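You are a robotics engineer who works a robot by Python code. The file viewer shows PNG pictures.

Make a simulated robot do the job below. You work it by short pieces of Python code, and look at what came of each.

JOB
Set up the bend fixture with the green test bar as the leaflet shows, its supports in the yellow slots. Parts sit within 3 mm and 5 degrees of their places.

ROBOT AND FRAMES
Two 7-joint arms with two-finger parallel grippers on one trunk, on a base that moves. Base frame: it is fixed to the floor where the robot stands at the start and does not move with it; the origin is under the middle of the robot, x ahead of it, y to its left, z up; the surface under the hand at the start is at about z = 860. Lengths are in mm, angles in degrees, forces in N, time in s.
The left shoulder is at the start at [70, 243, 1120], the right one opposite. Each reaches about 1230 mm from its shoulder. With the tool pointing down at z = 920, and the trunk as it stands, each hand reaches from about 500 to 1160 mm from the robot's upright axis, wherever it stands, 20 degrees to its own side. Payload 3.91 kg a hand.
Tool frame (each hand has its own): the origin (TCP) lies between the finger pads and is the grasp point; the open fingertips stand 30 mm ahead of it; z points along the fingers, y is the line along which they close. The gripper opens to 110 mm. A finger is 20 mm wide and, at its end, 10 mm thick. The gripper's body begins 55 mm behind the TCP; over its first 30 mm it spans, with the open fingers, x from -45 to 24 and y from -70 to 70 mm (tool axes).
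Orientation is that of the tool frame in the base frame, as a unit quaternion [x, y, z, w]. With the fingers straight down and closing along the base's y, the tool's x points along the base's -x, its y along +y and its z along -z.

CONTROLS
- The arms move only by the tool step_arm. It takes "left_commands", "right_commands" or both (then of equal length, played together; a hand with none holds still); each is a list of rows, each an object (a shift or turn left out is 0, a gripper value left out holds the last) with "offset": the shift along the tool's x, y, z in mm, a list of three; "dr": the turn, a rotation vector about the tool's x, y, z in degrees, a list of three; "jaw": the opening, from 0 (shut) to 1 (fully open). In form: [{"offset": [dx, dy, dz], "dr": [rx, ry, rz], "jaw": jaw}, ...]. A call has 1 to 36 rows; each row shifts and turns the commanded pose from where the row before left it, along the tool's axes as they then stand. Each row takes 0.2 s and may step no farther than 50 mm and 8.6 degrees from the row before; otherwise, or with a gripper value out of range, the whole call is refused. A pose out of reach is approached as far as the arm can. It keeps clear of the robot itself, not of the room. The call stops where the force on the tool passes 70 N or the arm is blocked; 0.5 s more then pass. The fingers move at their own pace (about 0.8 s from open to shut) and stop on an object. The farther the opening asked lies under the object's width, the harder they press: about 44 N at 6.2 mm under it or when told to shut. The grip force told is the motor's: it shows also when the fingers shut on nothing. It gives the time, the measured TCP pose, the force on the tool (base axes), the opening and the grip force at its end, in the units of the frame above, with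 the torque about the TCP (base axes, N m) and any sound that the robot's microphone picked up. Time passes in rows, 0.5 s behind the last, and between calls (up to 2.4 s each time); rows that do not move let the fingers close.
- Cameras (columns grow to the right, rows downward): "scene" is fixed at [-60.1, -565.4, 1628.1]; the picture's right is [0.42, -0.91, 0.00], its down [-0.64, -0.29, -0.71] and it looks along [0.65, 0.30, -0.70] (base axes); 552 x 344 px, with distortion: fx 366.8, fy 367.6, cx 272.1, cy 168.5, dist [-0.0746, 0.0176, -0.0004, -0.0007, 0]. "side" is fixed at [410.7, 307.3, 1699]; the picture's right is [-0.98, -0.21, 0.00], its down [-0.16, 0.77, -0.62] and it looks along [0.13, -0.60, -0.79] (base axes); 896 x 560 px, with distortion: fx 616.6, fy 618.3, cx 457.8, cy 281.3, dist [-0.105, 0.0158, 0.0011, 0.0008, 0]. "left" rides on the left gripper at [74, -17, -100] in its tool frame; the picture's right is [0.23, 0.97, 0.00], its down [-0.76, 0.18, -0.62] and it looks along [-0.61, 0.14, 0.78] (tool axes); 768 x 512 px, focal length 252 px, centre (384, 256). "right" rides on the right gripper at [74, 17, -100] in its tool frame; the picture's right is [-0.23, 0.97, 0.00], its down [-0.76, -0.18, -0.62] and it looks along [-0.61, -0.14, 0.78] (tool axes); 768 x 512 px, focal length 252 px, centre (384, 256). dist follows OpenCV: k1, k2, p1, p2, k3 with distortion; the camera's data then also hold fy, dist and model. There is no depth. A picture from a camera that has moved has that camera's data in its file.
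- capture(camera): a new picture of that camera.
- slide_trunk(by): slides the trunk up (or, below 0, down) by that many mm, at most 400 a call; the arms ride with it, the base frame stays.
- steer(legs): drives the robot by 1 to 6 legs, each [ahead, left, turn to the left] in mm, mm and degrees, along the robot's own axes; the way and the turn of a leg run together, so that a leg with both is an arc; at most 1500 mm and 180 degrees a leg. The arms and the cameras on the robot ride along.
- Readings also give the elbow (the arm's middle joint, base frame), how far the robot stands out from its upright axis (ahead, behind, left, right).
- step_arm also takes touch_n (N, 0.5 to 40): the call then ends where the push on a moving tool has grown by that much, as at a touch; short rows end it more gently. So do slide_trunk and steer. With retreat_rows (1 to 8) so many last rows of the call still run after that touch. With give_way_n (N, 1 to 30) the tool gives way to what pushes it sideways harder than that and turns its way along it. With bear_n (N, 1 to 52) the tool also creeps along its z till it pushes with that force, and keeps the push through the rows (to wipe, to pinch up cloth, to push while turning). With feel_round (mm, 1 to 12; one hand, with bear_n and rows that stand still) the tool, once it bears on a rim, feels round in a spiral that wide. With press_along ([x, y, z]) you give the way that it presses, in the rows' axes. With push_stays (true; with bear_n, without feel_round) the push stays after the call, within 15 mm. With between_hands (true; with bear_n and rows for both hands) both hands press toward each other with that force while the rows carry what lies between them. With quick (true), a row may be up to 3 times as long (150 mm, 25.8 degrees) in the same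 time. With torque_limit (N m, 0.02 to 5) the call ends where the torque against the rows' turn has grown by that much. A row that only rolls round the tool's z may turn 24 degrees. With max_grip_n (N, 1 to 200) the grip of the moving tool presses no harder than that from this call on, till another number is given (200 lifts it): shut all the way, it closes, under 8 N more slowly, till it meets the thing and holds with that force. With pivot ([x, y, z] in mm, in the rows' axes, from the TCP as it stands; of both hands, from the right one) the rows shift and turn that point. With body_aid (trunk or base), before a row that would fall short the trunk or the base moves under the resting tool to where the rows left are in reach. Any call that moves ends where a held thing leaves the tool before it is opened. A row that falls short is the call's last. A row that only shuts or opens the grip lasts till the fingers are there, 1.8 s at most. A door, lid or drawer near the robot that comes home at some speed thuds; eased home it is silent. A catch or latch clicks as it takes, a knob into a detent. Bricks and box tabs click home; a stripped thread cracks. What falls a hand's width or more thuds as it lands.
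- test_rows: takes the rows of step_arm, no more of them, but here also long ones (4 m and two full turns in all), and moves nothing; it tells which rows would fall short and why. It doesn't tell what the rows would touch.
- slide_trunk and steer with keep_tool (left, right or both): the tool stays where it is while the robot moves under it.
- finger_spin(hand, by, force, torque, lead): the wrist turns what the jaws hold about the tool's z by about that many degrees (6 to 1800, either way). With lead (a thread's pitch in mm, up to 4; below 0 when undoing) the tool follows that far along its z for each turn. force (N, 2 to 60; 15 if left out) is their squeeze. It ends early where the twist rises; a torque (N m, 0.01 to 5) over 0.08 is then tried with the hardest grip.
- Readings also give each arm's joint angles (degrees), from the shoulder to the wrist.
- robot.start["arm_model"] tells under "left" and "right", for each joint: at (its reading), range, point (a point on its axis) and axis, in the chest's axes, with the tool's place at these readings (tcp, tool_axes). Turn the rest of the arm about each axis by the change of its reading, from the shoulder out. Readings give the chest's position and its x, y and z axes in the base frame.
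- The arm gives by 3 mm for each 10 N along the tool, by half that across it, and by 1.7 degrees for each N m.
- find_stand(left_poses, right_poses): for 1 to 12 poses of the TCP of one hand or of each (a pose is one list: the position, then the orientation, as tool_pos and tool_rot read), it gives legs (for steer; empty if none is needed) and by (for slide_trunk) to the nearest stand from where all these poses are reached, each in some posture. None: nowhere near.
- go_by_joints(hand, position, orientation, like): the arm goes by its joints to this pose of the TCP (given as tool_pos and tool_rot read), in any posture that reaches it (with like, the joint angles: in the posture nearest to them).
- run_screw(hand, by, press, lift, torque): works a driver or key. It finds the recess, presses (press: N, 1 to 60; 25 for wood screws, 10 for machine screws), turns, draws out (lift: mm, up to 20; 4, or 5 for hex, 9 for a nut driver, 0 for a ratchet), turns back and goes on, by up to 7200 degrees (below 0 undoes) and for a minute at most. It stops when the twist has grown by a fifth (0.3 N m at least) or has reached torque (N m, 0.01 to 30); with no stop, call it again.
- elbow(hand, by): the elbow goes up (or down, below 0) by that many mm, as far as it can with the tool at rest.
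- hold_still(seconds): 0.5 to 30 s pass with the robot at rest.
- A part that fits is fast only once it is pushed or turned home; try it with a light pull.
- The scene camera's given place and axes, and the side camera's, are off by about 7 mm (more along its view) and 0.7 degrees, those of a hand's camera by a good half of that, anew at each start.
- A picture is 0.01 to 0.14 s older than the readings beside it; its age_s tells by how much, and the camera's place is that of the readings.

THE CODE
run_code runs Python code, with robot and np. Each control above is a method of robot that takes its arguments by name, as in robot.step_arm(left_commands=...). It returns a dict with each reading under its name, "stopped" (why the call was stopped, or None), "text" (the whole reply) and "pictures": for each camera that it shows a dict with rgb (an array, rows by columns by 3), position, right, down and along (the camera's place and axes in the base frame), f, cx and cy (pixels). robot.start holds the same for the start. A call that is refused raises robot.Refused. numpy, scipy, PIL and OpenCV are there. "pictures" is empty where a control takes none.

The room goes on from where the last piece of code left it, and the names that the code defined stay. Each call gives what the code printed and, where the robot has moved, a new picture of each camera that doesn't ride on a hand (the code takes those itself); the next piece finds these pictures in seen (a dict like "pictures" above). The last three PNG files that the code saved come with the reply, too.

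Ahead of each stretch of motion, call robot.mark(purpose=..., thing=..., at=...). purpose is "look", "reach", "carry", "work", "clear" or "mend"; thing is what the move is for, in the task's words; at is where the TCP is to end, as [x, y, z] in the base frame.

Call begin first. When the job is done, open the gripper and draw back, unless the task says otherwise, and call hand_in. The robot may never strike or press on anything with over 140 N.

Request:
begin()

```text
The code runs in /workdir/runs/start0.
time: 0.0
left_tool_pos: [796.4, -20.2, 1124.0]
left_tool_rot: [0.001, 1.0, 0.001, 0.0]
left_ft_force: [0.9, 0.4, -0.1]
left_wrist_torque: [0.01, -0.02, -0.03]
left_opening: 110.1
left_grasp_force: 0.1
left_joint angles: [91.6, 21.6, -70.3, 90.2, 91.3, -110.0, 69.1]
left_elbow: [581.0, 409.1, 1150.6]
right_tool_pos: [540.2, -635.0, 1149.6]
right_tool_rot: [0.0, 1.0, 0.001, -0.001]
right_ft_force: [-0.5, 0.0, -0.4]
right_wrist_torque: [0.02, 0.03, 0.0]
right_opening: 110.1
right_grasp_force: 0.1
right_joint angles: [39.5, 90.4, -13.5, 112.2, -79.5, 113.5, -155.8]
right_elbow: [104.0, -782.7, 1138.1]
trunk travel left (down, up): [-565.0, 375.0]
robot x, y, heading: [-0.1, -2.5, 0.1]
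stands out: [856.0, 270.0, 495.0, 866.0]
chest position: [8.8, -4.1, 1119.4]
chest axes: [[1.0, 0.0, -0.0083], [0.0, 1.0, 0.0041], [0.0083, -0.0041, 1.0]]
at 0 s; pictures: scene, side
```

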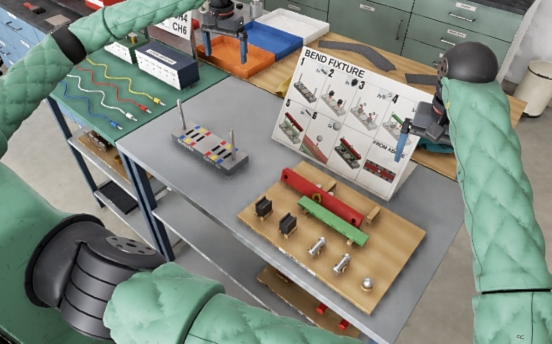

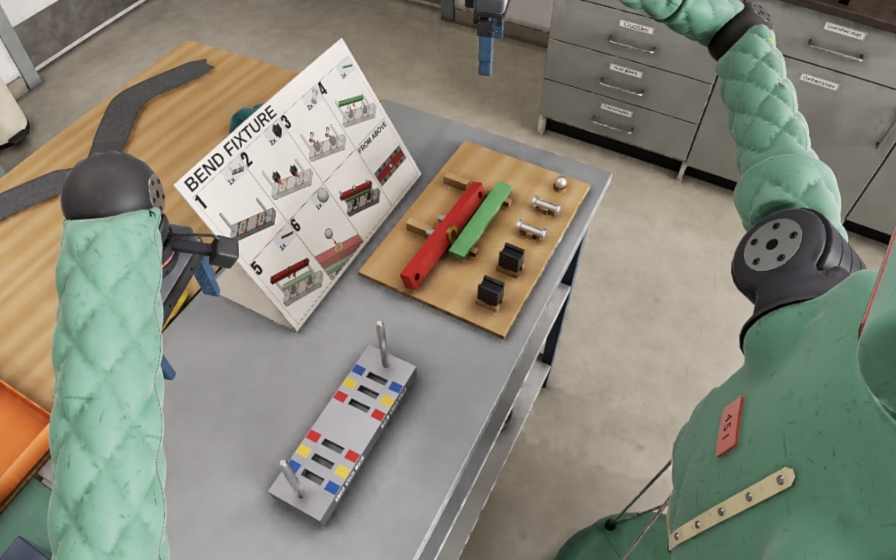

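```python
from PIL import Image
import cv2, pickle
print(robot.start.keys())
P={}
for c in ['scene','side','left','right']:
    r=robot.capture(camera=c)
    p=r['pictures'][c]; P[c]=p
    print(c,{k:v for k,v in p.items() if k!='rgb'},p['rgb'].shape)
    Image.fromarray(p['rgb']).save(f'{c}0.png')
def crop(img,box,s,name):
    im=Image.fromarray(img).crop(box); im=im.resize((int(im.width*s),int(im.height*s)),Image.LANCZOS); im.save(name)
crop(P['side']['rgb'],(165,30,435,340),4,'leaf.png')
```

```text
dict_keys(['stopped', 'text', 'time', 'left_tool_pos', 'left_tool_rot', 'left_ft_force', 'left_wrist_torque', 'left_opening', 'left_grasp_force', 'left_joint angles', 'left_elbow', 'right_tool_pos', 'right_tool_rot', 'right_ft_force', 'right_wrist_torque', 'right_opening', 'right_grasp_force', 'right_joint angles', 'right_elbow', 'trunk travel left (down, up)', 'robot x, y, heading', 'stands out', 'chest position', 'chest axes', 'pictures', 'arm_model'])
scene {'position': array([ -60.1, -565.4, 1628.1]), 'right': array([ 0.4183, -0.9083,  0.    ]), 'down': array([-0.6373, -0.2935, -0.7126]), 'along': array([ 0.6472,  0.2981, -0.7016]), 'f': 366.8, 'cx': 272.1, 'cy': 168.5, 'fy': 367.6, 'dist': array([-0.0746,  0.0176, -0.0004, -0.0007,  0.    ]), 'model': 'radial', 'age_s': 0.074} (344, 552, 3)
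side {'position': array([ 410.7,  307.3, 1699. ]), 'right': array([-0.9787, -0.2053,  0.    ]), 'down': array([-0.1616,  0.7706, -0.6165]), 'along': array([ 0.1265, -0.6033, -0.7874]), 'f': 616.6, 'cx': 457.8, 'cy': 281.3, 'fy': 618.3, 'dist': array([-0.105 ,  0.0158,  0.0011,  0.0008,  0.    ]), 'model': 'radial', 'age_s': 0.092} (560, 896, 3)
left {'position': array([ 724.6,  -37.4, 1225.6]), 'right': array([-0.2284,  0.9735,  0.0028]), 'down': array([0.7619, 0.177 , 0.623 ]), 'along': array([ 0.606 ,  0.1444, -0.7822]), 'f': 252.2, 'cx': 384.0, 'cy': 256.0, 'age_s': 0.026} (512, 768, 3)
right {'position': array([ 466.7, -618.8, 1249.8]), 'right': array([2.280e-01, 9.736e-01, 8.000e-04]), 'down': array([ 0.7635, -0.1793,  0.6204]), 'along': array([ 0.6041, -0.1409, -0.7843]), 'f': 252.2, 'cx': 384.0, 'cy': 256.0, 'age_s': 0.038} (512, 768, 3)
at 0 s; pictures: left0.png, right0.png, leaf.png
```

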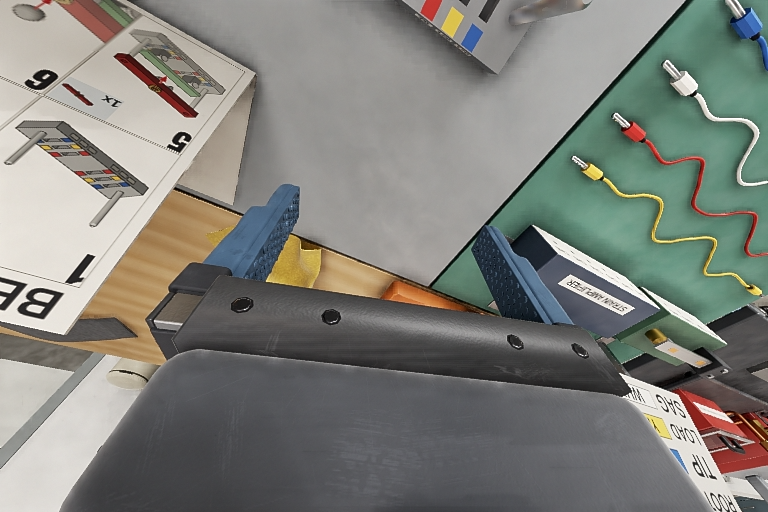

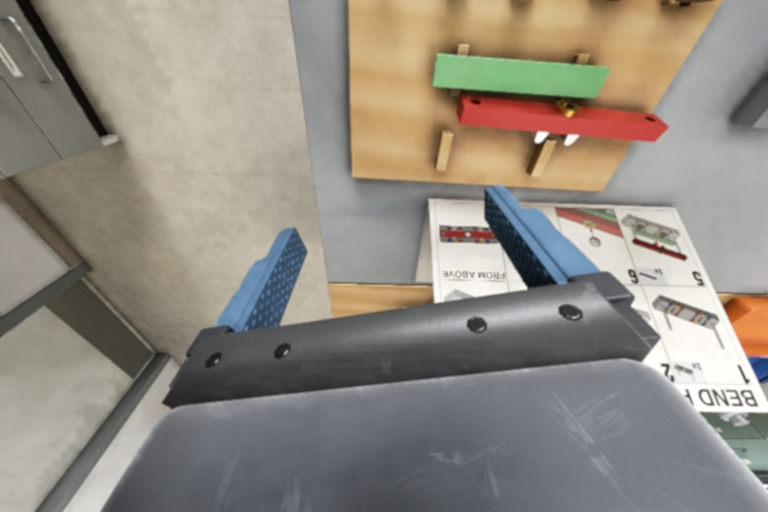

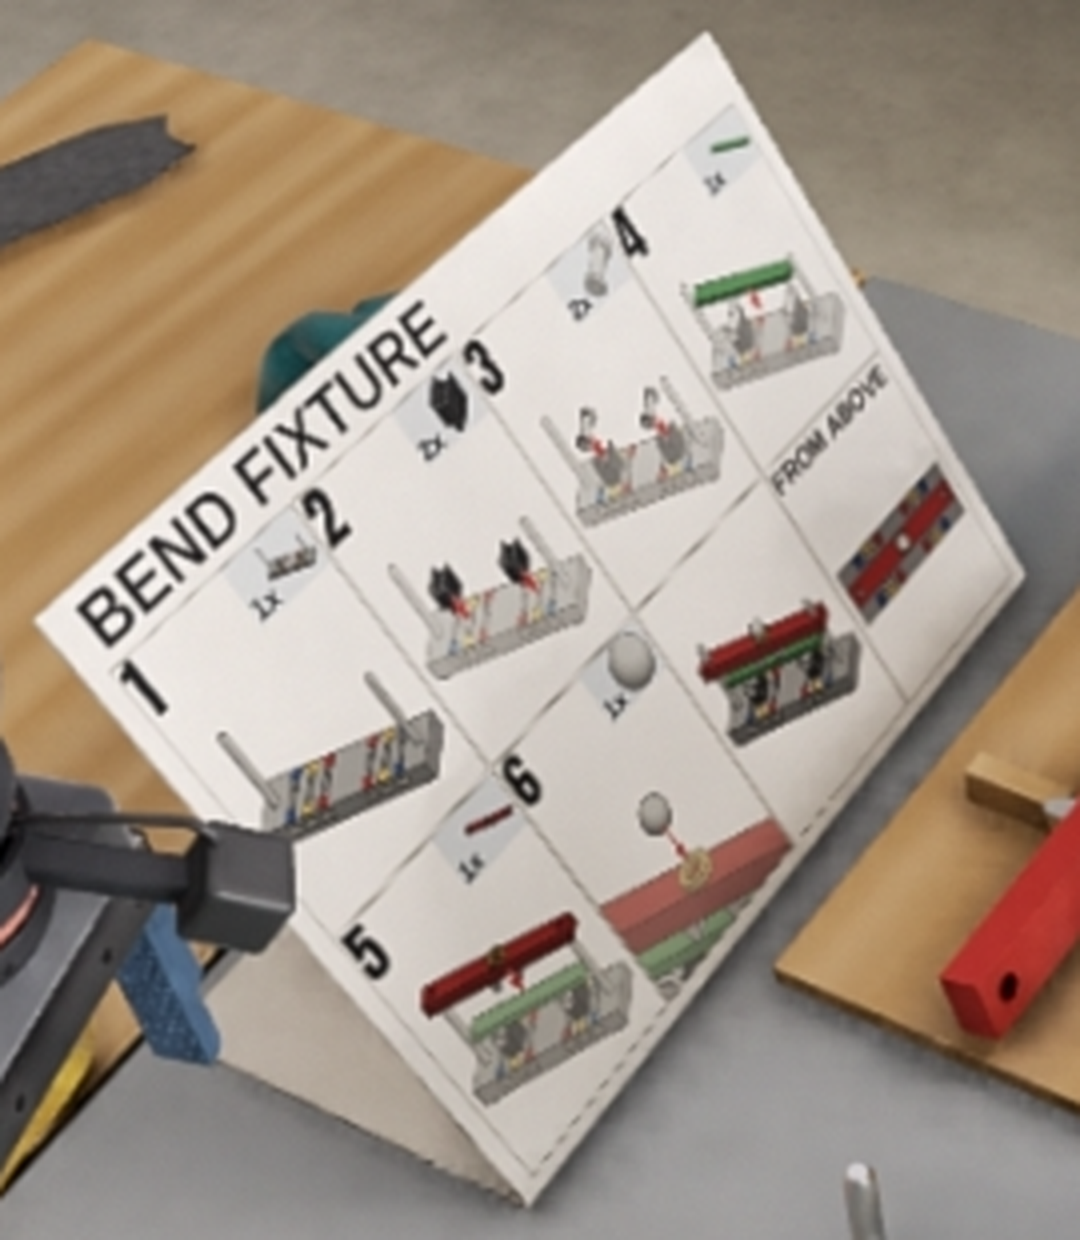

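```python
crop(P['side']['rgb'],(350,130,610,345),5,'a.png')
crop(P['side']['rgb'],(255,310,435,535),5,'b.png')
crop(P['scene']['rgb'],(225,145,435,320),6,'c.png')
```

```text
at 0 s; pictures: a.png, b.png, c.png
```

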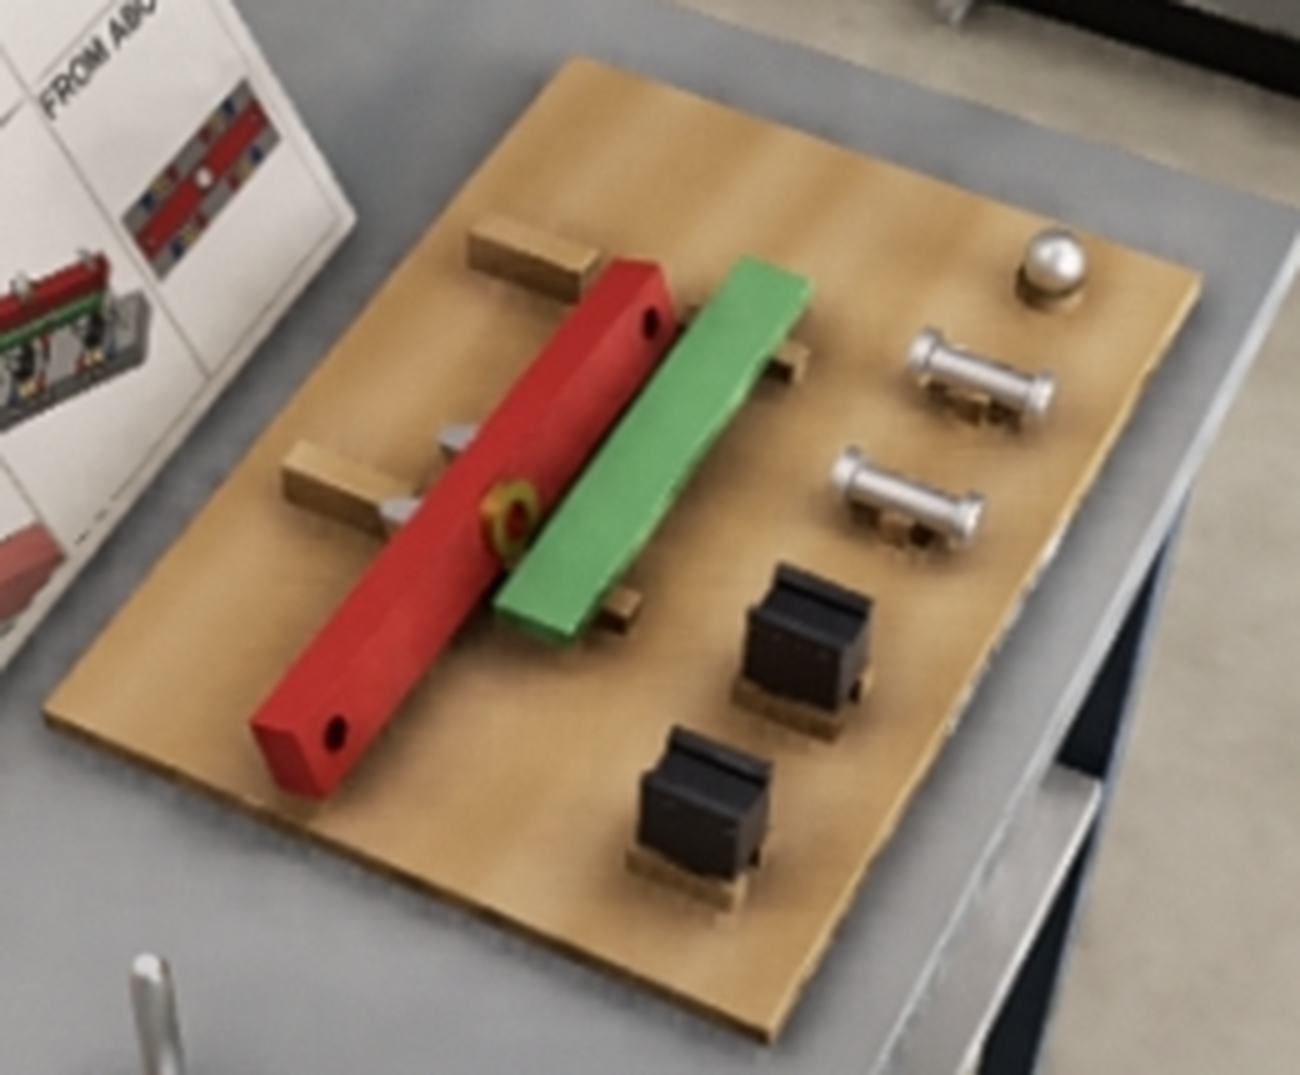

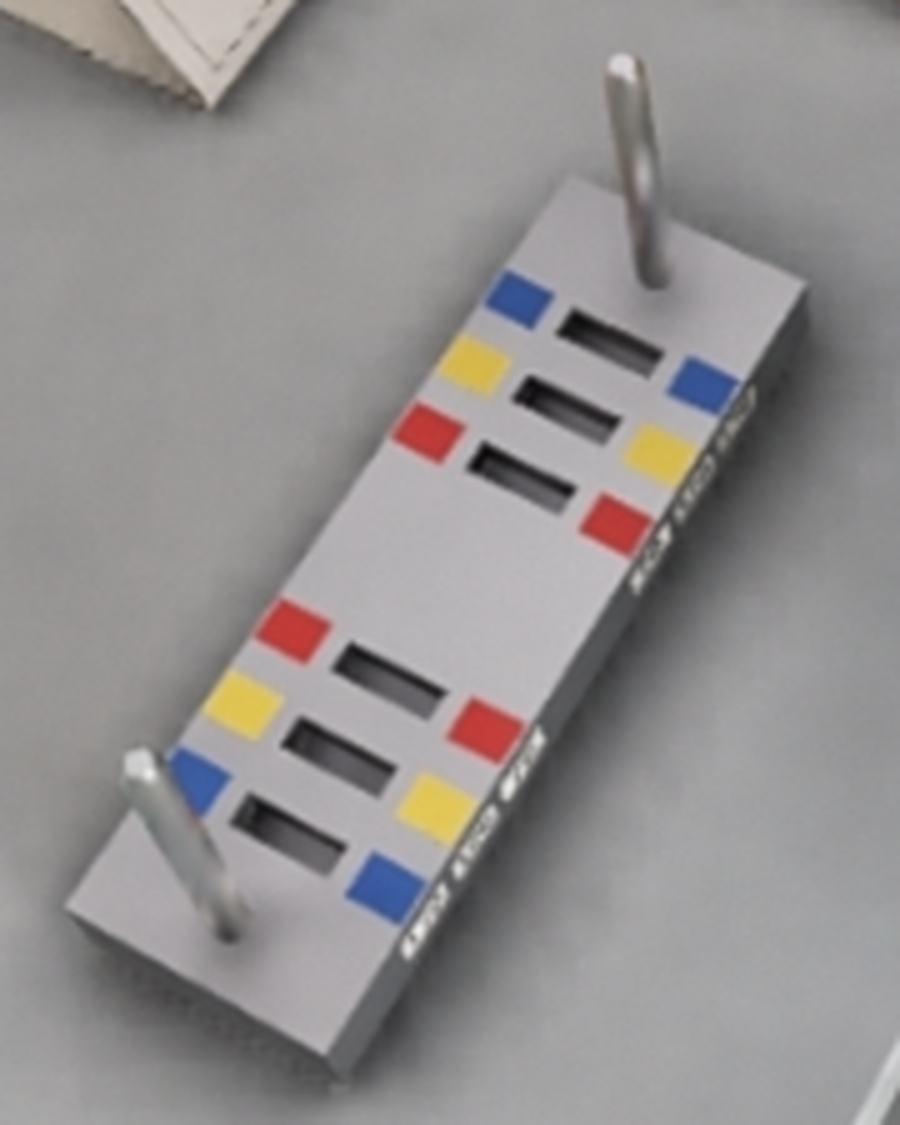

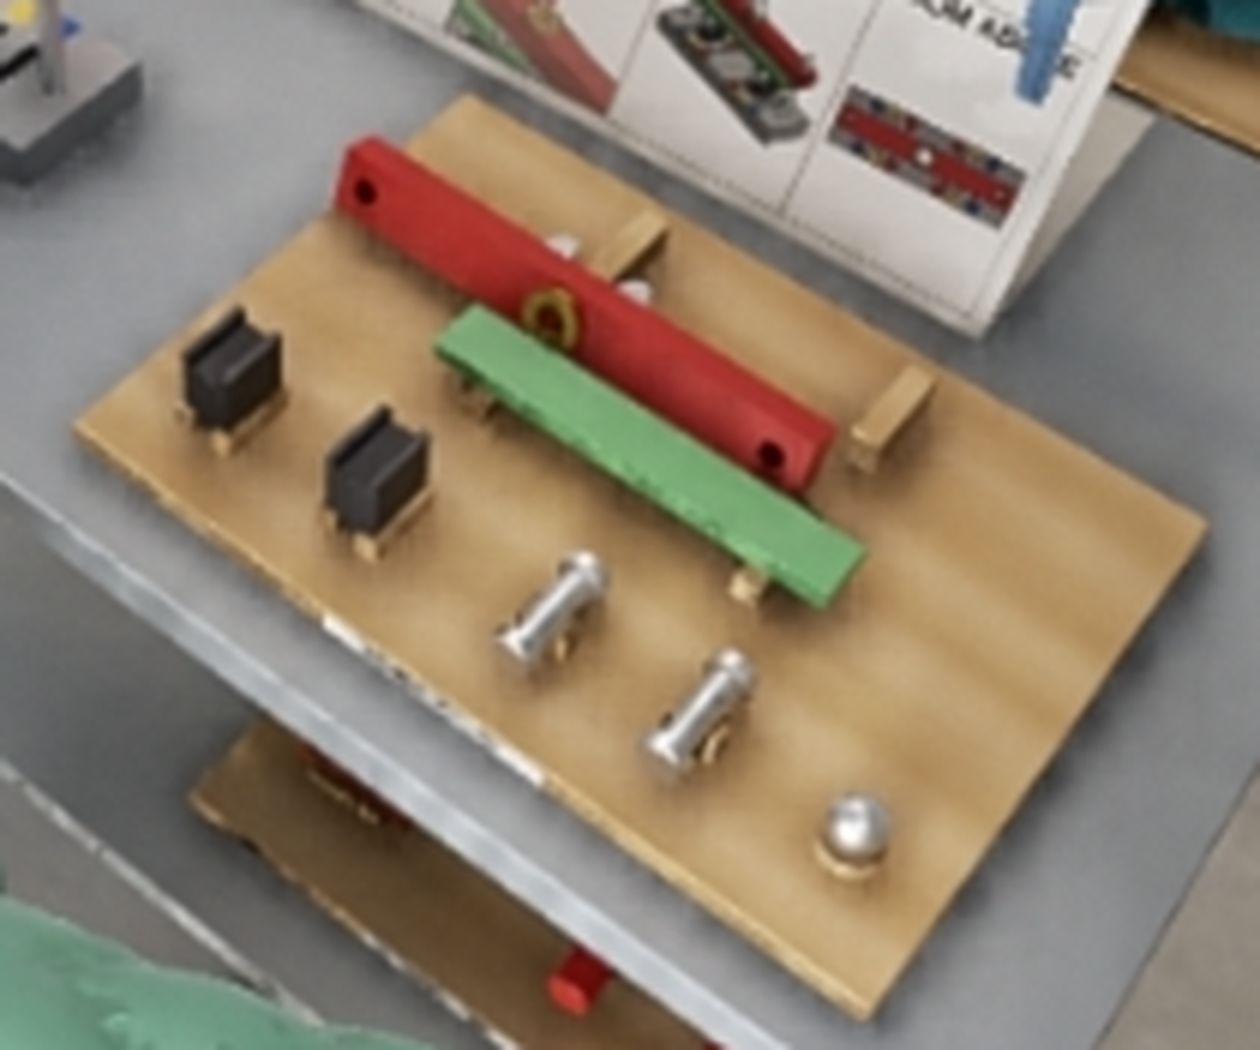

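```python
crop(P['right']['rgb'],(400,0,720,200),4,'a.png')
crop(P['scene']['rgb'],(265,40,435,205),7,'b.png')
im=Image.fromarray(P['left']['rgb']).crop((0,0,270,340)).rotate(180); im.resize((im.width*4,im.height*4),Image.LANCZOS).save('c.png')
```

```text
at 0 s; pictures: a.png, b.png, c.png
```

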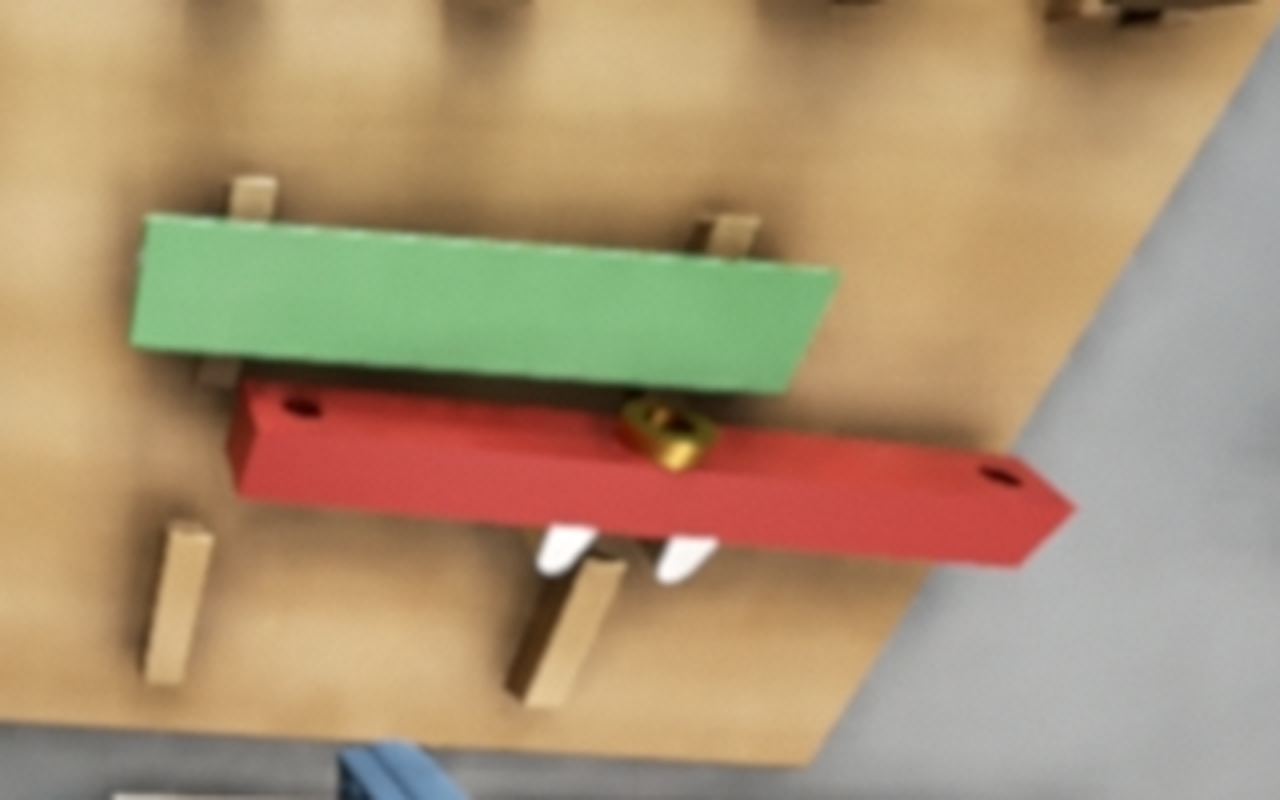

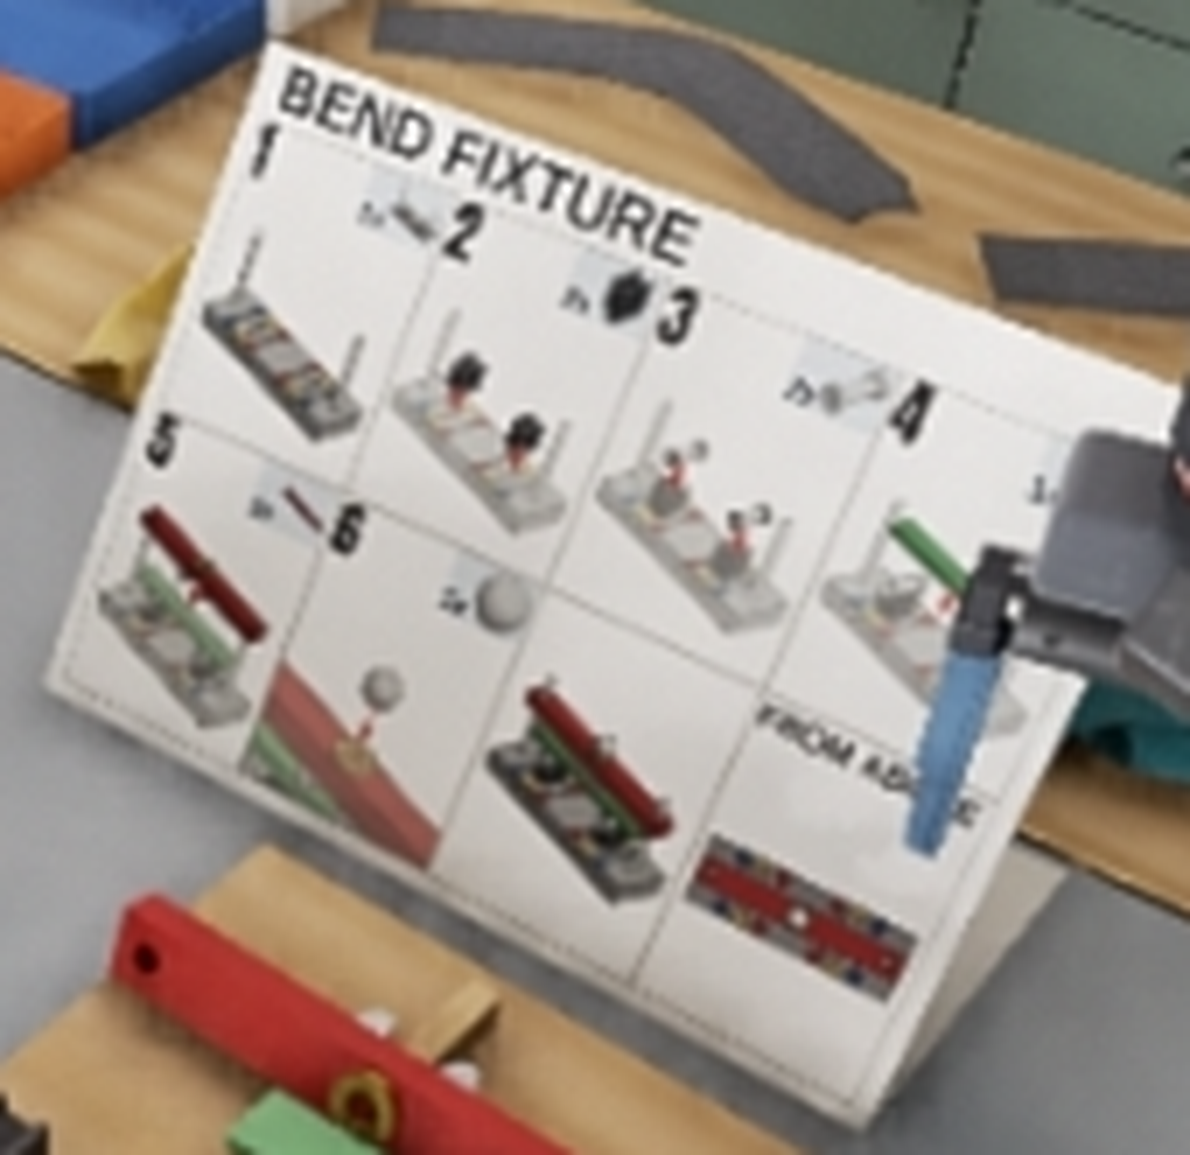

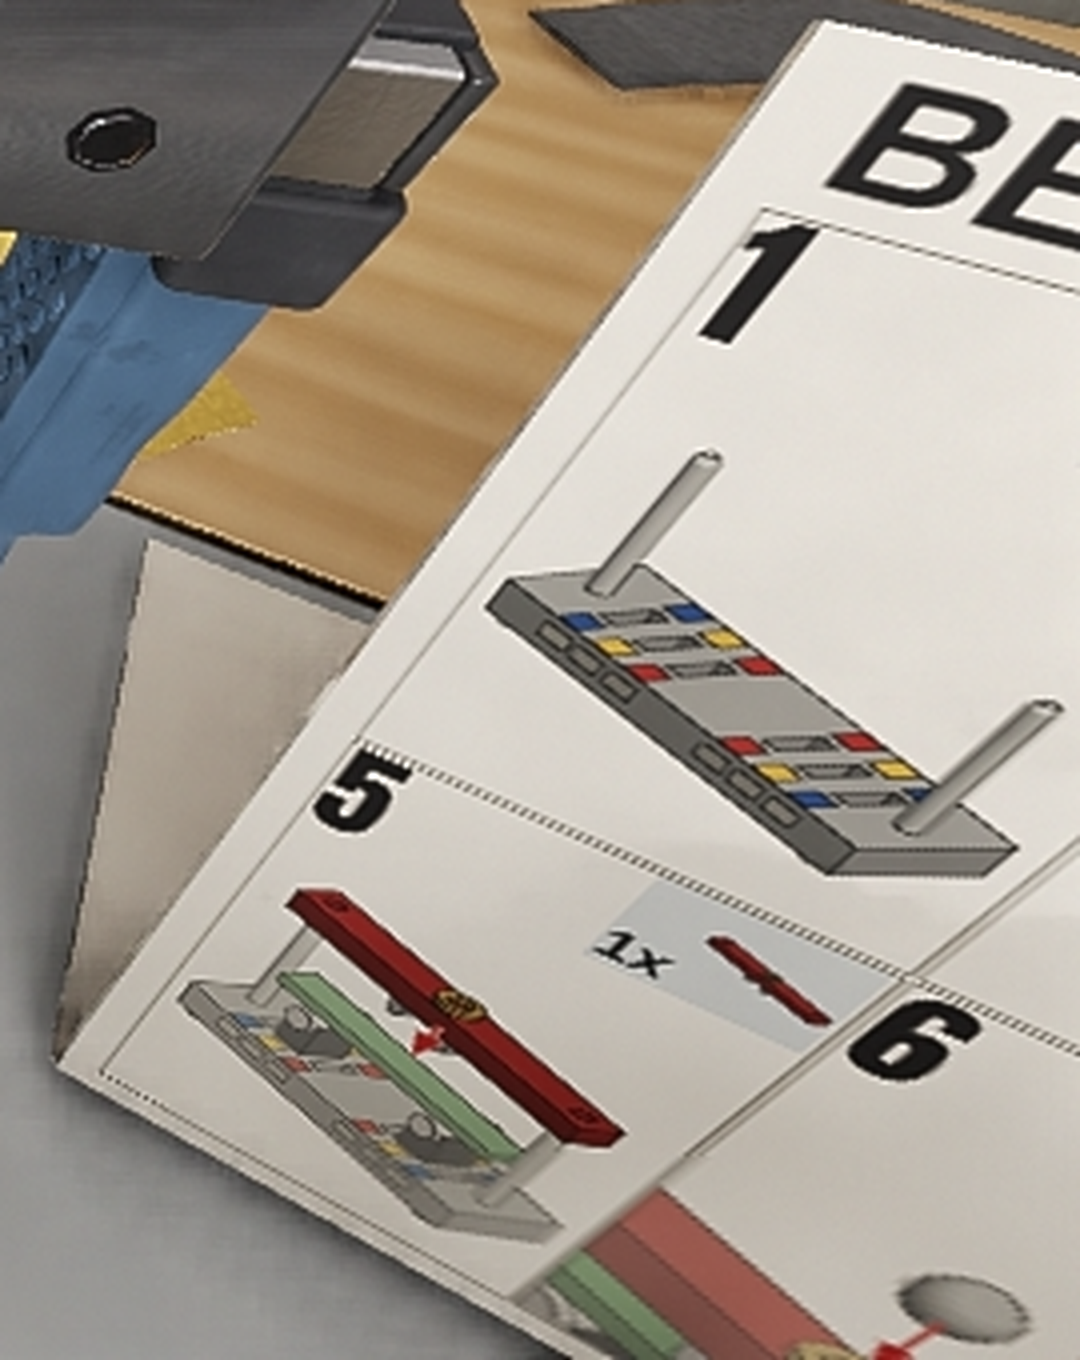

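```python
from scipy.spatial.transform import Rotation as Rot
from scipy.optimize import least_squares
np.set_printoptions(precision=2,suppress=True,linewidth=160)
def camK(p): return np.array([[p['f'],0,p['cx']],[0,p.get('fy',p['f']),p['cy']],[0,0,1.]])
def camD(p): return np.array(p.get('dist',np.zeros(5)),float)
def camR(p):
    R=np.array([p['right'],p['down'],p['along']],float); u,s,v=np.linalg.svd(R); return u@v
def proj(p,X):
    X=np.atleast_2d(np.array(X,float)); c=(X-p['position'])@camR(p).T
    x=c[:,0]/c[:,2]; y=c[:,1]/c[:,2]; k1,k2,p1,p2,k3=camD(p); r2=x*x+y*y
    g=1+k1*r2+k2*r2**2+k3*r2**3
    xd=x*g+2*p1*x*y+p2*(r2+2*x*x); yd=y*g+p1*(r2+2*y*y)+2*p2*x*y
    K=camK(p); return np.stack([K[0,0]*xd+K[0,2],K[1,1]*yd+K[1,2]],1)
def ray(p,uv):
    n=cv2.undistortPointsIter(np.array([[uv]],float),camK(p),camD(p),None,None,(3,50,1e-9))[0,0]
    d=camR(p).T@np.array([n[0],n[1],1.]); return np.array(p['position'],float),d/np.linalg.norm(d)
def onz(p,uv,z):
    o,d=ray(p,uv); return o+d*(z-o[2])/d[2]
def tri(obs):
    A=np.zeros((3,3));b=np.zeros(3)
    for p,uv in obs:
        o,d=ray(p,uv); M=np.eye(3)-np.outer(d,d); A+=M;b+=M@o
    X=np.linalg.solve(A,b)
    X=least_squares(lambda X:np.concatenate([proj(p,X)[0]-uv for p,uv in obs]),X).x
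    return X,[np.round(proj(p,X)[0]-uv,1) for p,uv in obs]
sa=lambda x,y:(350+x/5,130+y/5); sb=lambda x,y:(255+x/5,310+y/5); sc=lambda x,y:(225+x/6,145+y/6); ra=lambda x,y:(400+x/4,y/4)
pts={
'bA':{'side':sa(45,708),'scene':sc(468,95),'right':ra(810,765)},
'bB':{'side':sa(572,57),'scene':sc(1208,520),'right':(352,177)},
'bC':{'side':sa(1203,272),'scene':sc(868,1008)},
'bD':{'side':sa(772,1032),'scene':sc(75,425)},
'ball':{'side':sa(1054,262),'scene':sc(857,826)},
'holeL':{'side':sa(335,733),'scene':sc(365,191),'right':ra(1000,476)},
'holeR':{'side':sa(651,322),'scene':sc(770,456),'right':ra(303,406)},
'g1':{'side':sa(497,600),'scene':sc(476,304),'right':ra(786,392)},
'g2':{'side':sa(574,629),'scene':sc(436,346),'right':ra(838,270)},
'g3':{'side':sa(812,279),'scene':sc(822,598),'right':ra(147,215)},
'g4':{'side':sa(744,256),'scene':sc(866,549),'right':ra(132,347)},
}
for k,o in pts.items():
    print(k,*tri([(P[c],np.array(uv)) for c,uv in o.items()]))
crop(P['scene']['rgb'],(160,90,260,185),12,'a.png')
crop(P['left']['rgb'],(390,0,610,90),6,'b.png')
print(robot.start['arm_model'])
```

```text
bA [ 714.44 -314.19  866.97] [array([1.2, 1. ]), array([ 0.7, -0.6]), array([0.1, 1. ])]
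bB [ 602.71 -700.16  862.27] [array([2.4, 1.1]), array([1.5, 0.4]), array([1.2, 1.6])]
bC [ 335.06 -618.18  865.93] [array([1.3, 1.5]), array([ 1.6, -1.5])]
bD [ 447.2  -234.84  867.48] [array([0.6, 0.6]), array([ 1. , -0.8])]
ball [ 394.21 -595.26  880.87] [array([1.1, 1.3]), array([ 1.4, -1.3])]
holeL [ 605.46 -304.4   892.85] [array([1.8, 1.2]), array([ 1.1, -0. ]), array([0.4, 1.3])]
holeR [ 535.84 -518.81  892.26] [array([2.8, 1.3]), array([ 1.2, -0.3]), array([0.6, 1.5])]
g1 [ 565.5  -375.14  890.08] [array([1.8, 1.1]), array([ 1. , -0.4]), array([0.3, 1. ])]
g2 [ 536.47 -368.36  889.23] [array([2.1, 1.1]), array([ 1.3, -0.4]), array([0.4, 1. ])]
g3 [ 479.41 -559.35  888.09] [array([3.5, 1.2]), array([ 2.1, -0.1]), array([1.2, 1.4])]
g4 [ 509.06 -567.3   887.82] [array([2.4, 0.9]), array([ 1.1, -0.1]), array([0.7, 1.1])]
{'left': {'at': [91.62, 21.59, -70.29, 90.22, 91.32, -109.99, 69.08], 'range': [[-66.0, 170.0], [-23.0, 147.0], [-147.0, 147.0], [2.0, 144.0], [-164.0, 164.0], [-115.0, 115.0], [-172.0, 172.0]], 'point': [[60.7, 160.4, 0.6], [60.7, 247.1, 0.2], [211.5, 306.8, 5.5], [575.7, 413.6, 30.9], [663.0, 287.3, 88.5], [775.1, -9.8, 208.4], [775.9, -10.2, 153.4]], 'axis': [[0.0, -1.0, 0.0041], [-0.0365, 0.0041, 0.9993], [-0.9293, -0.368, -0.0324], [0.1583, -0.3174, -0.935], [-0.3302, 0.8754, -0.353], [-0.9339, -0.3572, -0.0122], [-0.0157, 0.0068, 0.9999]], 'slides': [False, False, False, False, False, False, False], 'tcp': [778.0, -11.1, 18.4], 'tool_axes': [[-0.9999, -0.0002, -0.0157], [-0.0001, 1.0, -0.0068], [0.0157, -0.0068, -0.9999]]}, 'right': {'at': [39.5, 90.44, -13.52, 112.25, -79.53, 113.53, -155.8], 'range': [[-66.0, 170.0], [-23.0, 147.0], [-147.0, 147.0], [2.0, 144.0], [-164.0, 164.0], [-115.0, 115.0], [-172.0, 172.0]], 'point': [[60.7, -151.3, 1.9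], [60.7, -237.9, 2.2], [59.9, -400.2, 3.8], [91.3, -778.7, 24.1], [236.3, -752.6, 96.0], [518.3, -624.1, 234.7], [519.1, -624.5, 179.7]], 'axis': [[0.0, -1.0, 0.0041], [-0.7664, -0.0026, -0.6424], [-0.005, -0.9999, 0.01], [-0.4454, 0.0112, 0.8953], [0.8305, 0.3786, 0.4085], [-0.4097, 0.9121, -0.0122], [0.0144, -0.007, -0.9999]], 'slides': [False, False, False, False, False, False, False], 'tcp': [521.0, -625.4, 44.7], 'tool_axes': [[-0.9999, 0.0, -0.0144], [0.0001, 1.0, -0.007], [0.0144, -0.007, -0.9999]]}}
at 0 s; pictures: a.png, b.png
```

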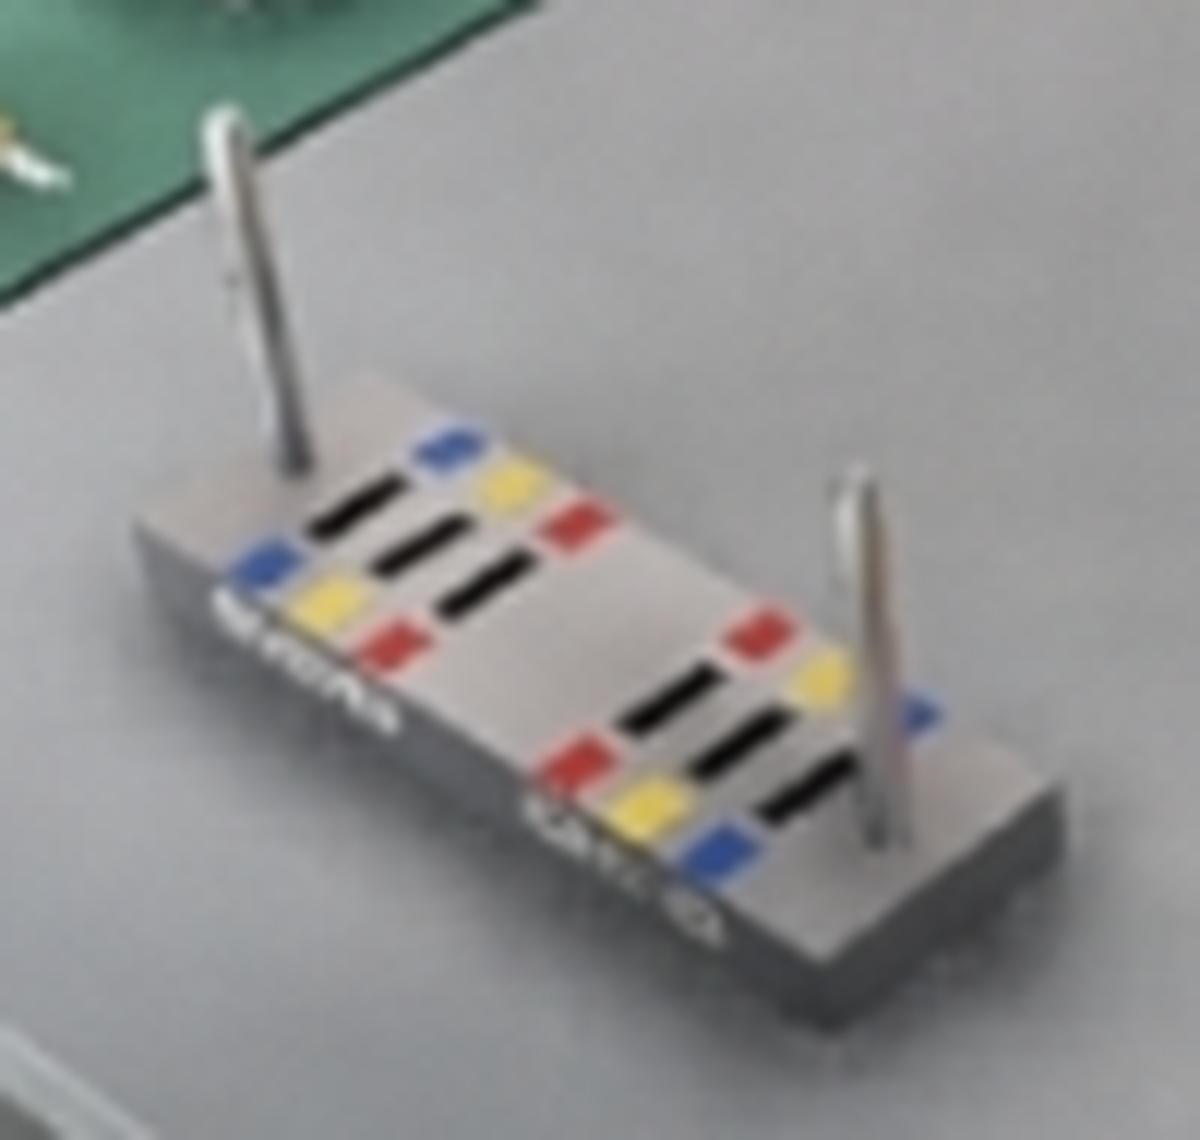

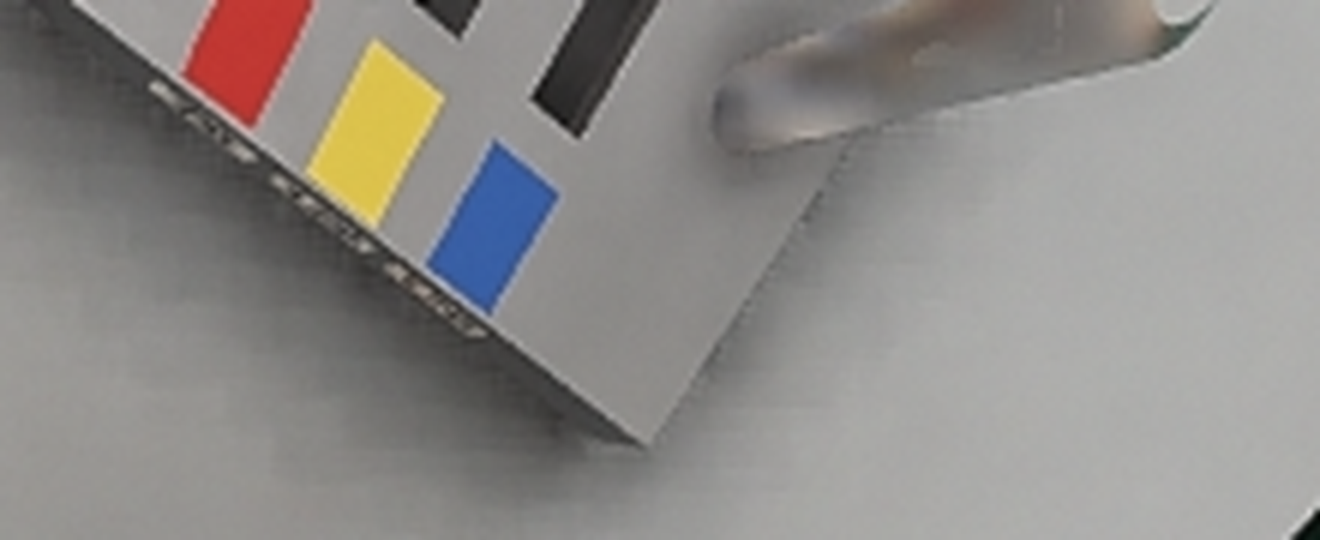

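```python
sd=lambda x,y:(160+x/12,90+y/12); lb=lambda x,y:(390+x/6,y/6)
def blob(img,uv,r,col):
    u,v=uv; x0=int(max(0,u-r));y0=int(max(0,v-r)); sub=img[y0:int(v+r)+1,x0:int(u+r)+1].astype(float)
    R,G,B=sub[...,0],sub[...,1],sub[...,2]
    s={'r':R-G-np.abs(G-B),'y':G-B,'b':B-R}[col]
    cy,cx=int(v)-y0,int(u)-x0
    pk=s[max(0,cy-1):cy+2,max(0,cx-1):cx+2].max()
    m=(s>0.45*pk).astype(np.uint8); n,l=cv2.connectedComponents(m); mm=cv2.dilate((l==l[cy,cx]).astype(np.uint8),np.ones((3,3)))
    w=np.clip((s/pk-0.2)/0.6,0,1)*mm
    yy,xx=np.mgrid[:s.shape[0],:s.shape[1]]
    return (x0+(w*xx).sum()/w.sum()+.5,y0+(w*yy).sum()/w.sum()+.5)
# marks: colour, end (L=+y,R=-y), side (f=far,n=near)
ms={'bRf':(519,298),'yRf':(474,364),'rRf':(428,432),'bRn':(703,384),'yRn':(660,453),'rRn':(616,525),
    'rLf':(293,630),'yLf':(243,705),'rLn':(486,730),'yLn':(437,808),'bLn':(386,888)}
mc={'bLf':(450,449),'yLf':(512,487),'rLf':(576,526),'bLn':(265,565),'yLn':(328,606),'rLn':(393,648),'rRf':(760,636),'yRf':(823,678),'rRn':(578,766),'yRn':(648,810),'bRn':(719,855)}
for k,v in ms.items(): pts.setdefault(k,{})['side']=blob(P['side']['rgb'],sb(*v),14,k[0])
for k,v in mc.items(): pts.setdefault(k,{})['scene']=blob(P['scene']['rgb'],sd(*v),7,k[0])
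for k,v in {'yLf':(373,135),'bLf':(492,228)}.items(): pts[k]['left']=blob(P['left']['rgb'],lb(*v),22,k[0])
pts['pL']={'side':sb(141,765),'scene':sd(224,118)}
pts['pR']={'side':sb(622,66),'scene':sd(860,476)}
pts['cLf']={'side':sb(66,908),'left':lb(650,447),'scene':sd(372,364)}
pts['cLn']={'side':sb(328,1058),'scene':sd(133,518)}
pts['cRn']={'side':sb(807,283),'scene':sd(822,964)}
pts['cRf']={'side':sb(570,175),'scene':sd(1062,778)}
sl=lambda x,y:(165+x/4,30+y/4); se=lambda x,y:(265+x/7,40+y/7); ll=lambda x,y:(270-x/4,340-y/4)
pts['lTL']={'side':sl(35,622),'scene':se(272,40),'left':ll(818,20)}
pts['lBL']={'side':sl(530,1203),'scene':se(45,690),'left':ll(57,1067),'right':(676,207.5)}
pts['lBR']={'side':sl(1025,573),'scene':se(862,1128),'right':(428.5,198.5)}
OBS={}  # name -> list of (picname,uv)
PIC={}  # picname -> (pic, camera)
for c in P: PIC[c]=(P[c],c)
for k,o in pts.items(): OBS[k]=[(c,np.array(uv,float)) for c,uv in o.items()]
CAL={c:np.zeros(6) for c in P}
def corr(p,c,cal=None):
    e=(CAL if cal is None else cal)[c]; R=camR(p); q=dict(p)
    q['position']=np.array(p['position'])+R.T@e[:3]
    R2=Rot.from_rotvec(np.radians(e[3:])).as_matrix()@R
    q['right'],q['down'],q['along']=R2; return q
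def C(n): return corr(*PIC[n])
X={}
def bundle(extra=None,verbose=True,sig={'scene':.4,'side':.4,'left':.6,'right':.6}):
    names=[k for k in OBS if len(OBS[k])>=2]; cams=list(CAL)
    x0=np.concatenate([CAL[c] for c in cams]+[tri([(C(n),uv) for n,uv in OBS[k]])[0] for k in names])
    byp={}
    for i,k in enumerate(names):
        for n,uv in OBS[k]: byp.setdefault(n,[]).append((i,uv))
    def f(x):
        cal={c:x[6*i:6*i+6] for i,c in enumerate(cams)}; Y=x[6*len(cams):].reshape(-1,3); r=[]
        for c in cams:
            r.append(cal[c]/(np.array([4,4,7,.45,.45,.45])*(1 if c in('scene','side') else .55)))
        for n,l in byp.items():
            p=corr(*PIC[n],cal); r.append(((proj(p,Y[[i for i,_ in l]])-np.array([uv for _,uv in l]))/sig[PIC[n][1]]).ravel())
        if extra: r.append(np.array(extra(dict(zip(names,Y)),cal)))
        return np.concatenate(r)
    s=least_squares(f,x0,loss='soft_l1',f_scale=2)
    for i,c in enumerate(cams): CAL[c]=s.x[6*i:6*i+6]
    for k,y in zip(names,s.x[6*len(cams):].reshape(-1,3)):
        X[k]=y
        if verbose: print(k,y,[tuple(np.round(proj(C(n),y)[0]-uv,1).tolist()) for n,uv in OBS[k]])
    print(CAL)
marks=[c+e+s for c in 'ryb' for e in 'LR' for s in 'fn']
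def ex(Y,cal):
    r=[]
    z=np.array([Y[k][2] for k in ['bA','bB','bC','bD']]); r+=list((z-z.mean())/.5)
    z=np.array([Y[k][2] for k in marks+['cLf','cLn','cRn','cRf'] if k in Y]); r+=list((z-z.mean())/.3)
    return r
bundle(ex)
```

```text
bA [ 710.61 -314.92  866.47] [(-0.0, 0.1), (-0.1, -0.1), (-0.3, -0.1)]
bB [ 599.45 -699.27  866.17] [(0.1, -0.6), (-0.3, 0.3), (0.4, 0.3)]
bC [ 329.67 -620.84  866.5 ] [(-0.1, 0.2), (0.1, 0.2)]
bD [ 441.72 -235.84  866.2 ] [(-0.0, -0.2), (-0.3, -0.0)]
ball [ 388.67 -597.43  881.98] [(-0.1, -0.1), (-0.1, 0.1)]
holeL [ 602.5  -305.27  892.49] [(0.1, 0.1), (0.2, 0.2), (0.2, 0.2)]
holeR [ 533.68 -519.62  893.08] [(0.2, 0.1), (-0.0, -0.2), (-0.1, 0.1)]
g1 [ 562.65 -376.17  889.92] [(-0.2, -0.0), (0.1, -0.1), (-0.1, -0.4)]
g2 [ 533.88 -369.39  888.85] [(-0.2, 0.1), (0.3, -0.2), (-0.1, -0.4)]
g3 [ 478.   -560.03  888.43] [(0.3, 0.3), (0.7, -0.1), (0.4, 0.1)]
g4 [ 507.12 -568.08  888.49] [(-0.4, -0.2), (-0.3, 0.0), (-0.3, -0.4)]
yRf [653.46 -92.7  885.98] [(0.1, 0.2), (0.5, -0.2)]
rRf [660.3  -68.71 885.97] [(0.0, 0.1), (0.1, 0.0)]
bRn [ 584.85 -100.63  885.95] [(0.0, 0.0), (0.1, -0.1)]
yRn [591.33 -76.17 885.96] [(0.0, 0.0), (0.1, -0.0)]
rRn [597.85 -51.88 885.95] [(0.0, 0.0), (0.1, -0.0)]
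rLf [678.64  -0.73 885.94] [(0.0, -0.0), (-0.0, -0.1)]
yLf [685.01  23.53 885.98] [(0.1, 0.1), (0.0, 0.0), (-0.0, 0.2)]
rLn [616.24  15.98 885.96] [(0.0, 0.0), (0.1, 0.0)]
yLn [622.78  40.32 885.96] [(0.0, 0.0), (0.0, 0.0)]
bLn [629.27  64.66 885.97] [(0.1, 0.1), (0.3, -0.0)]
bLf [691.46  47.8  885.96] [(0.1, 0.1), (0.1, 0.0)]
pL [666.44  82.52 998.34] [(-0.1, -0.1), (-0.2, 0.2)]
pR [ 608.84 -135.43  998.02] [(-0.1, -0.1), (-0.2, 0.2)]
cLf [712.96  88.96 885.95] [(-0.1, -0.1), (0.0, -0.0), (-0.2, 0.3)]
cLn [630.43 111.22 885.9 ] [(-0.0, -0.2), (-0.5, -0.1)]
cRn [ 563.15 -141.58  885.9 ] [(0.1, -0.1), (-0.2, -0.2)]
cRf [ 644.91 -163.56  885.93] [(-0.0, -0.1), (-0.2, 0.1)]
lTL [ 920.67 -217.77 1122.83] [(-0.2, -0.1), (-0.3, 0.3), (-0.1, -0.1)]
lBL [ 774.76 -179.49  860.37] [(0.2, 0.2), (-0.0, -0.8), (-0.1, -0.0), (-0.3, 0.0)]
lBR [ 665.27 -587.34  861.35] [(0.3, 0.1), (0.2, 0.2), (0.4, 0.7)]
{'scene': array([ 1.74,  0.79, -4.13,  0.06,  0.01,  0.33]), 'side': array([-0.51, -0.35, -4.43,  0.12, -0.38,  0.04]), 'left': array([-0.79, -0.29,  0.06,  0.1 ,  0.11, -0.23]), 'right': array([ 1.3 , -0.33,  0.38,  0.03, -0.02,  0.29])}
at 0 s; pictures: none, as the robot has not moved
```

```python
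from PIL import ImageDraw
def zoom(n,box,s,name=None,lines=None,dots=None,gamma=1,grid=10):
    img=PIC[n][0]['rgb']
    if gamma!=1: img=(255*(img/255.)**gamma).astype(np.uint8)
    im=Image.fromarray(img).crop(box); im=im.resize((int(im.width*s),int(im.height*s)),Image.BICUBIC); d=ImageDraw.Draw(im)
    T=lambda uv:((uv[0]-box[0])*s,(uv[1]-box[1])*s)
    if grid:
        for u in range(-(-box[0]//grid)*grid,box[2],grid):
            x=(u-box[0])*s; d.line([(x,0),(x,8)],fill='yellow'); d.text((x+2,8),str(u),fill='yellow')
        for v in range(-(-box[1]//grid)*grid,box[3],grid):
            y=(v-box[1])*s; d.line([(0,y),(8,y)],fill='yellow'); d.text((10,y-4),str(v),fill='yellow')
    p=C(n)
    for l in lines or []:
        q=proj(p,l); d.line([T(a) for a in q],fill=(0,255,255),width=1)
    for a in dots or []:
        x,y=T(proj(p,a)[0]); d.ellipse([x-2,y-2,x+2,y+2],fill=(255,0,255))
    if name: im.save(name)
    return im
def side_by(ims,name):
    W=sum(i.width for i in ims);H=max(i.height for i in ims); o=Image.new('RGB',(W,H)); x=0
    for i in ims: o.paste(i,(x,0)); x+=i.width
    o.save(name)
zoom('side',(465,235,535,320),14,'a.png',gamma=.55)
zoom('scene',(248,190,305,245),20,'b.png',gamma=.55)
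side_by([zoom('side',(508,168,578,248),11),zoom('scene',(300,228,380,300),10)],'c.png')
```

```text
at 0 s; pictures: a.png, b.png, c.png
```

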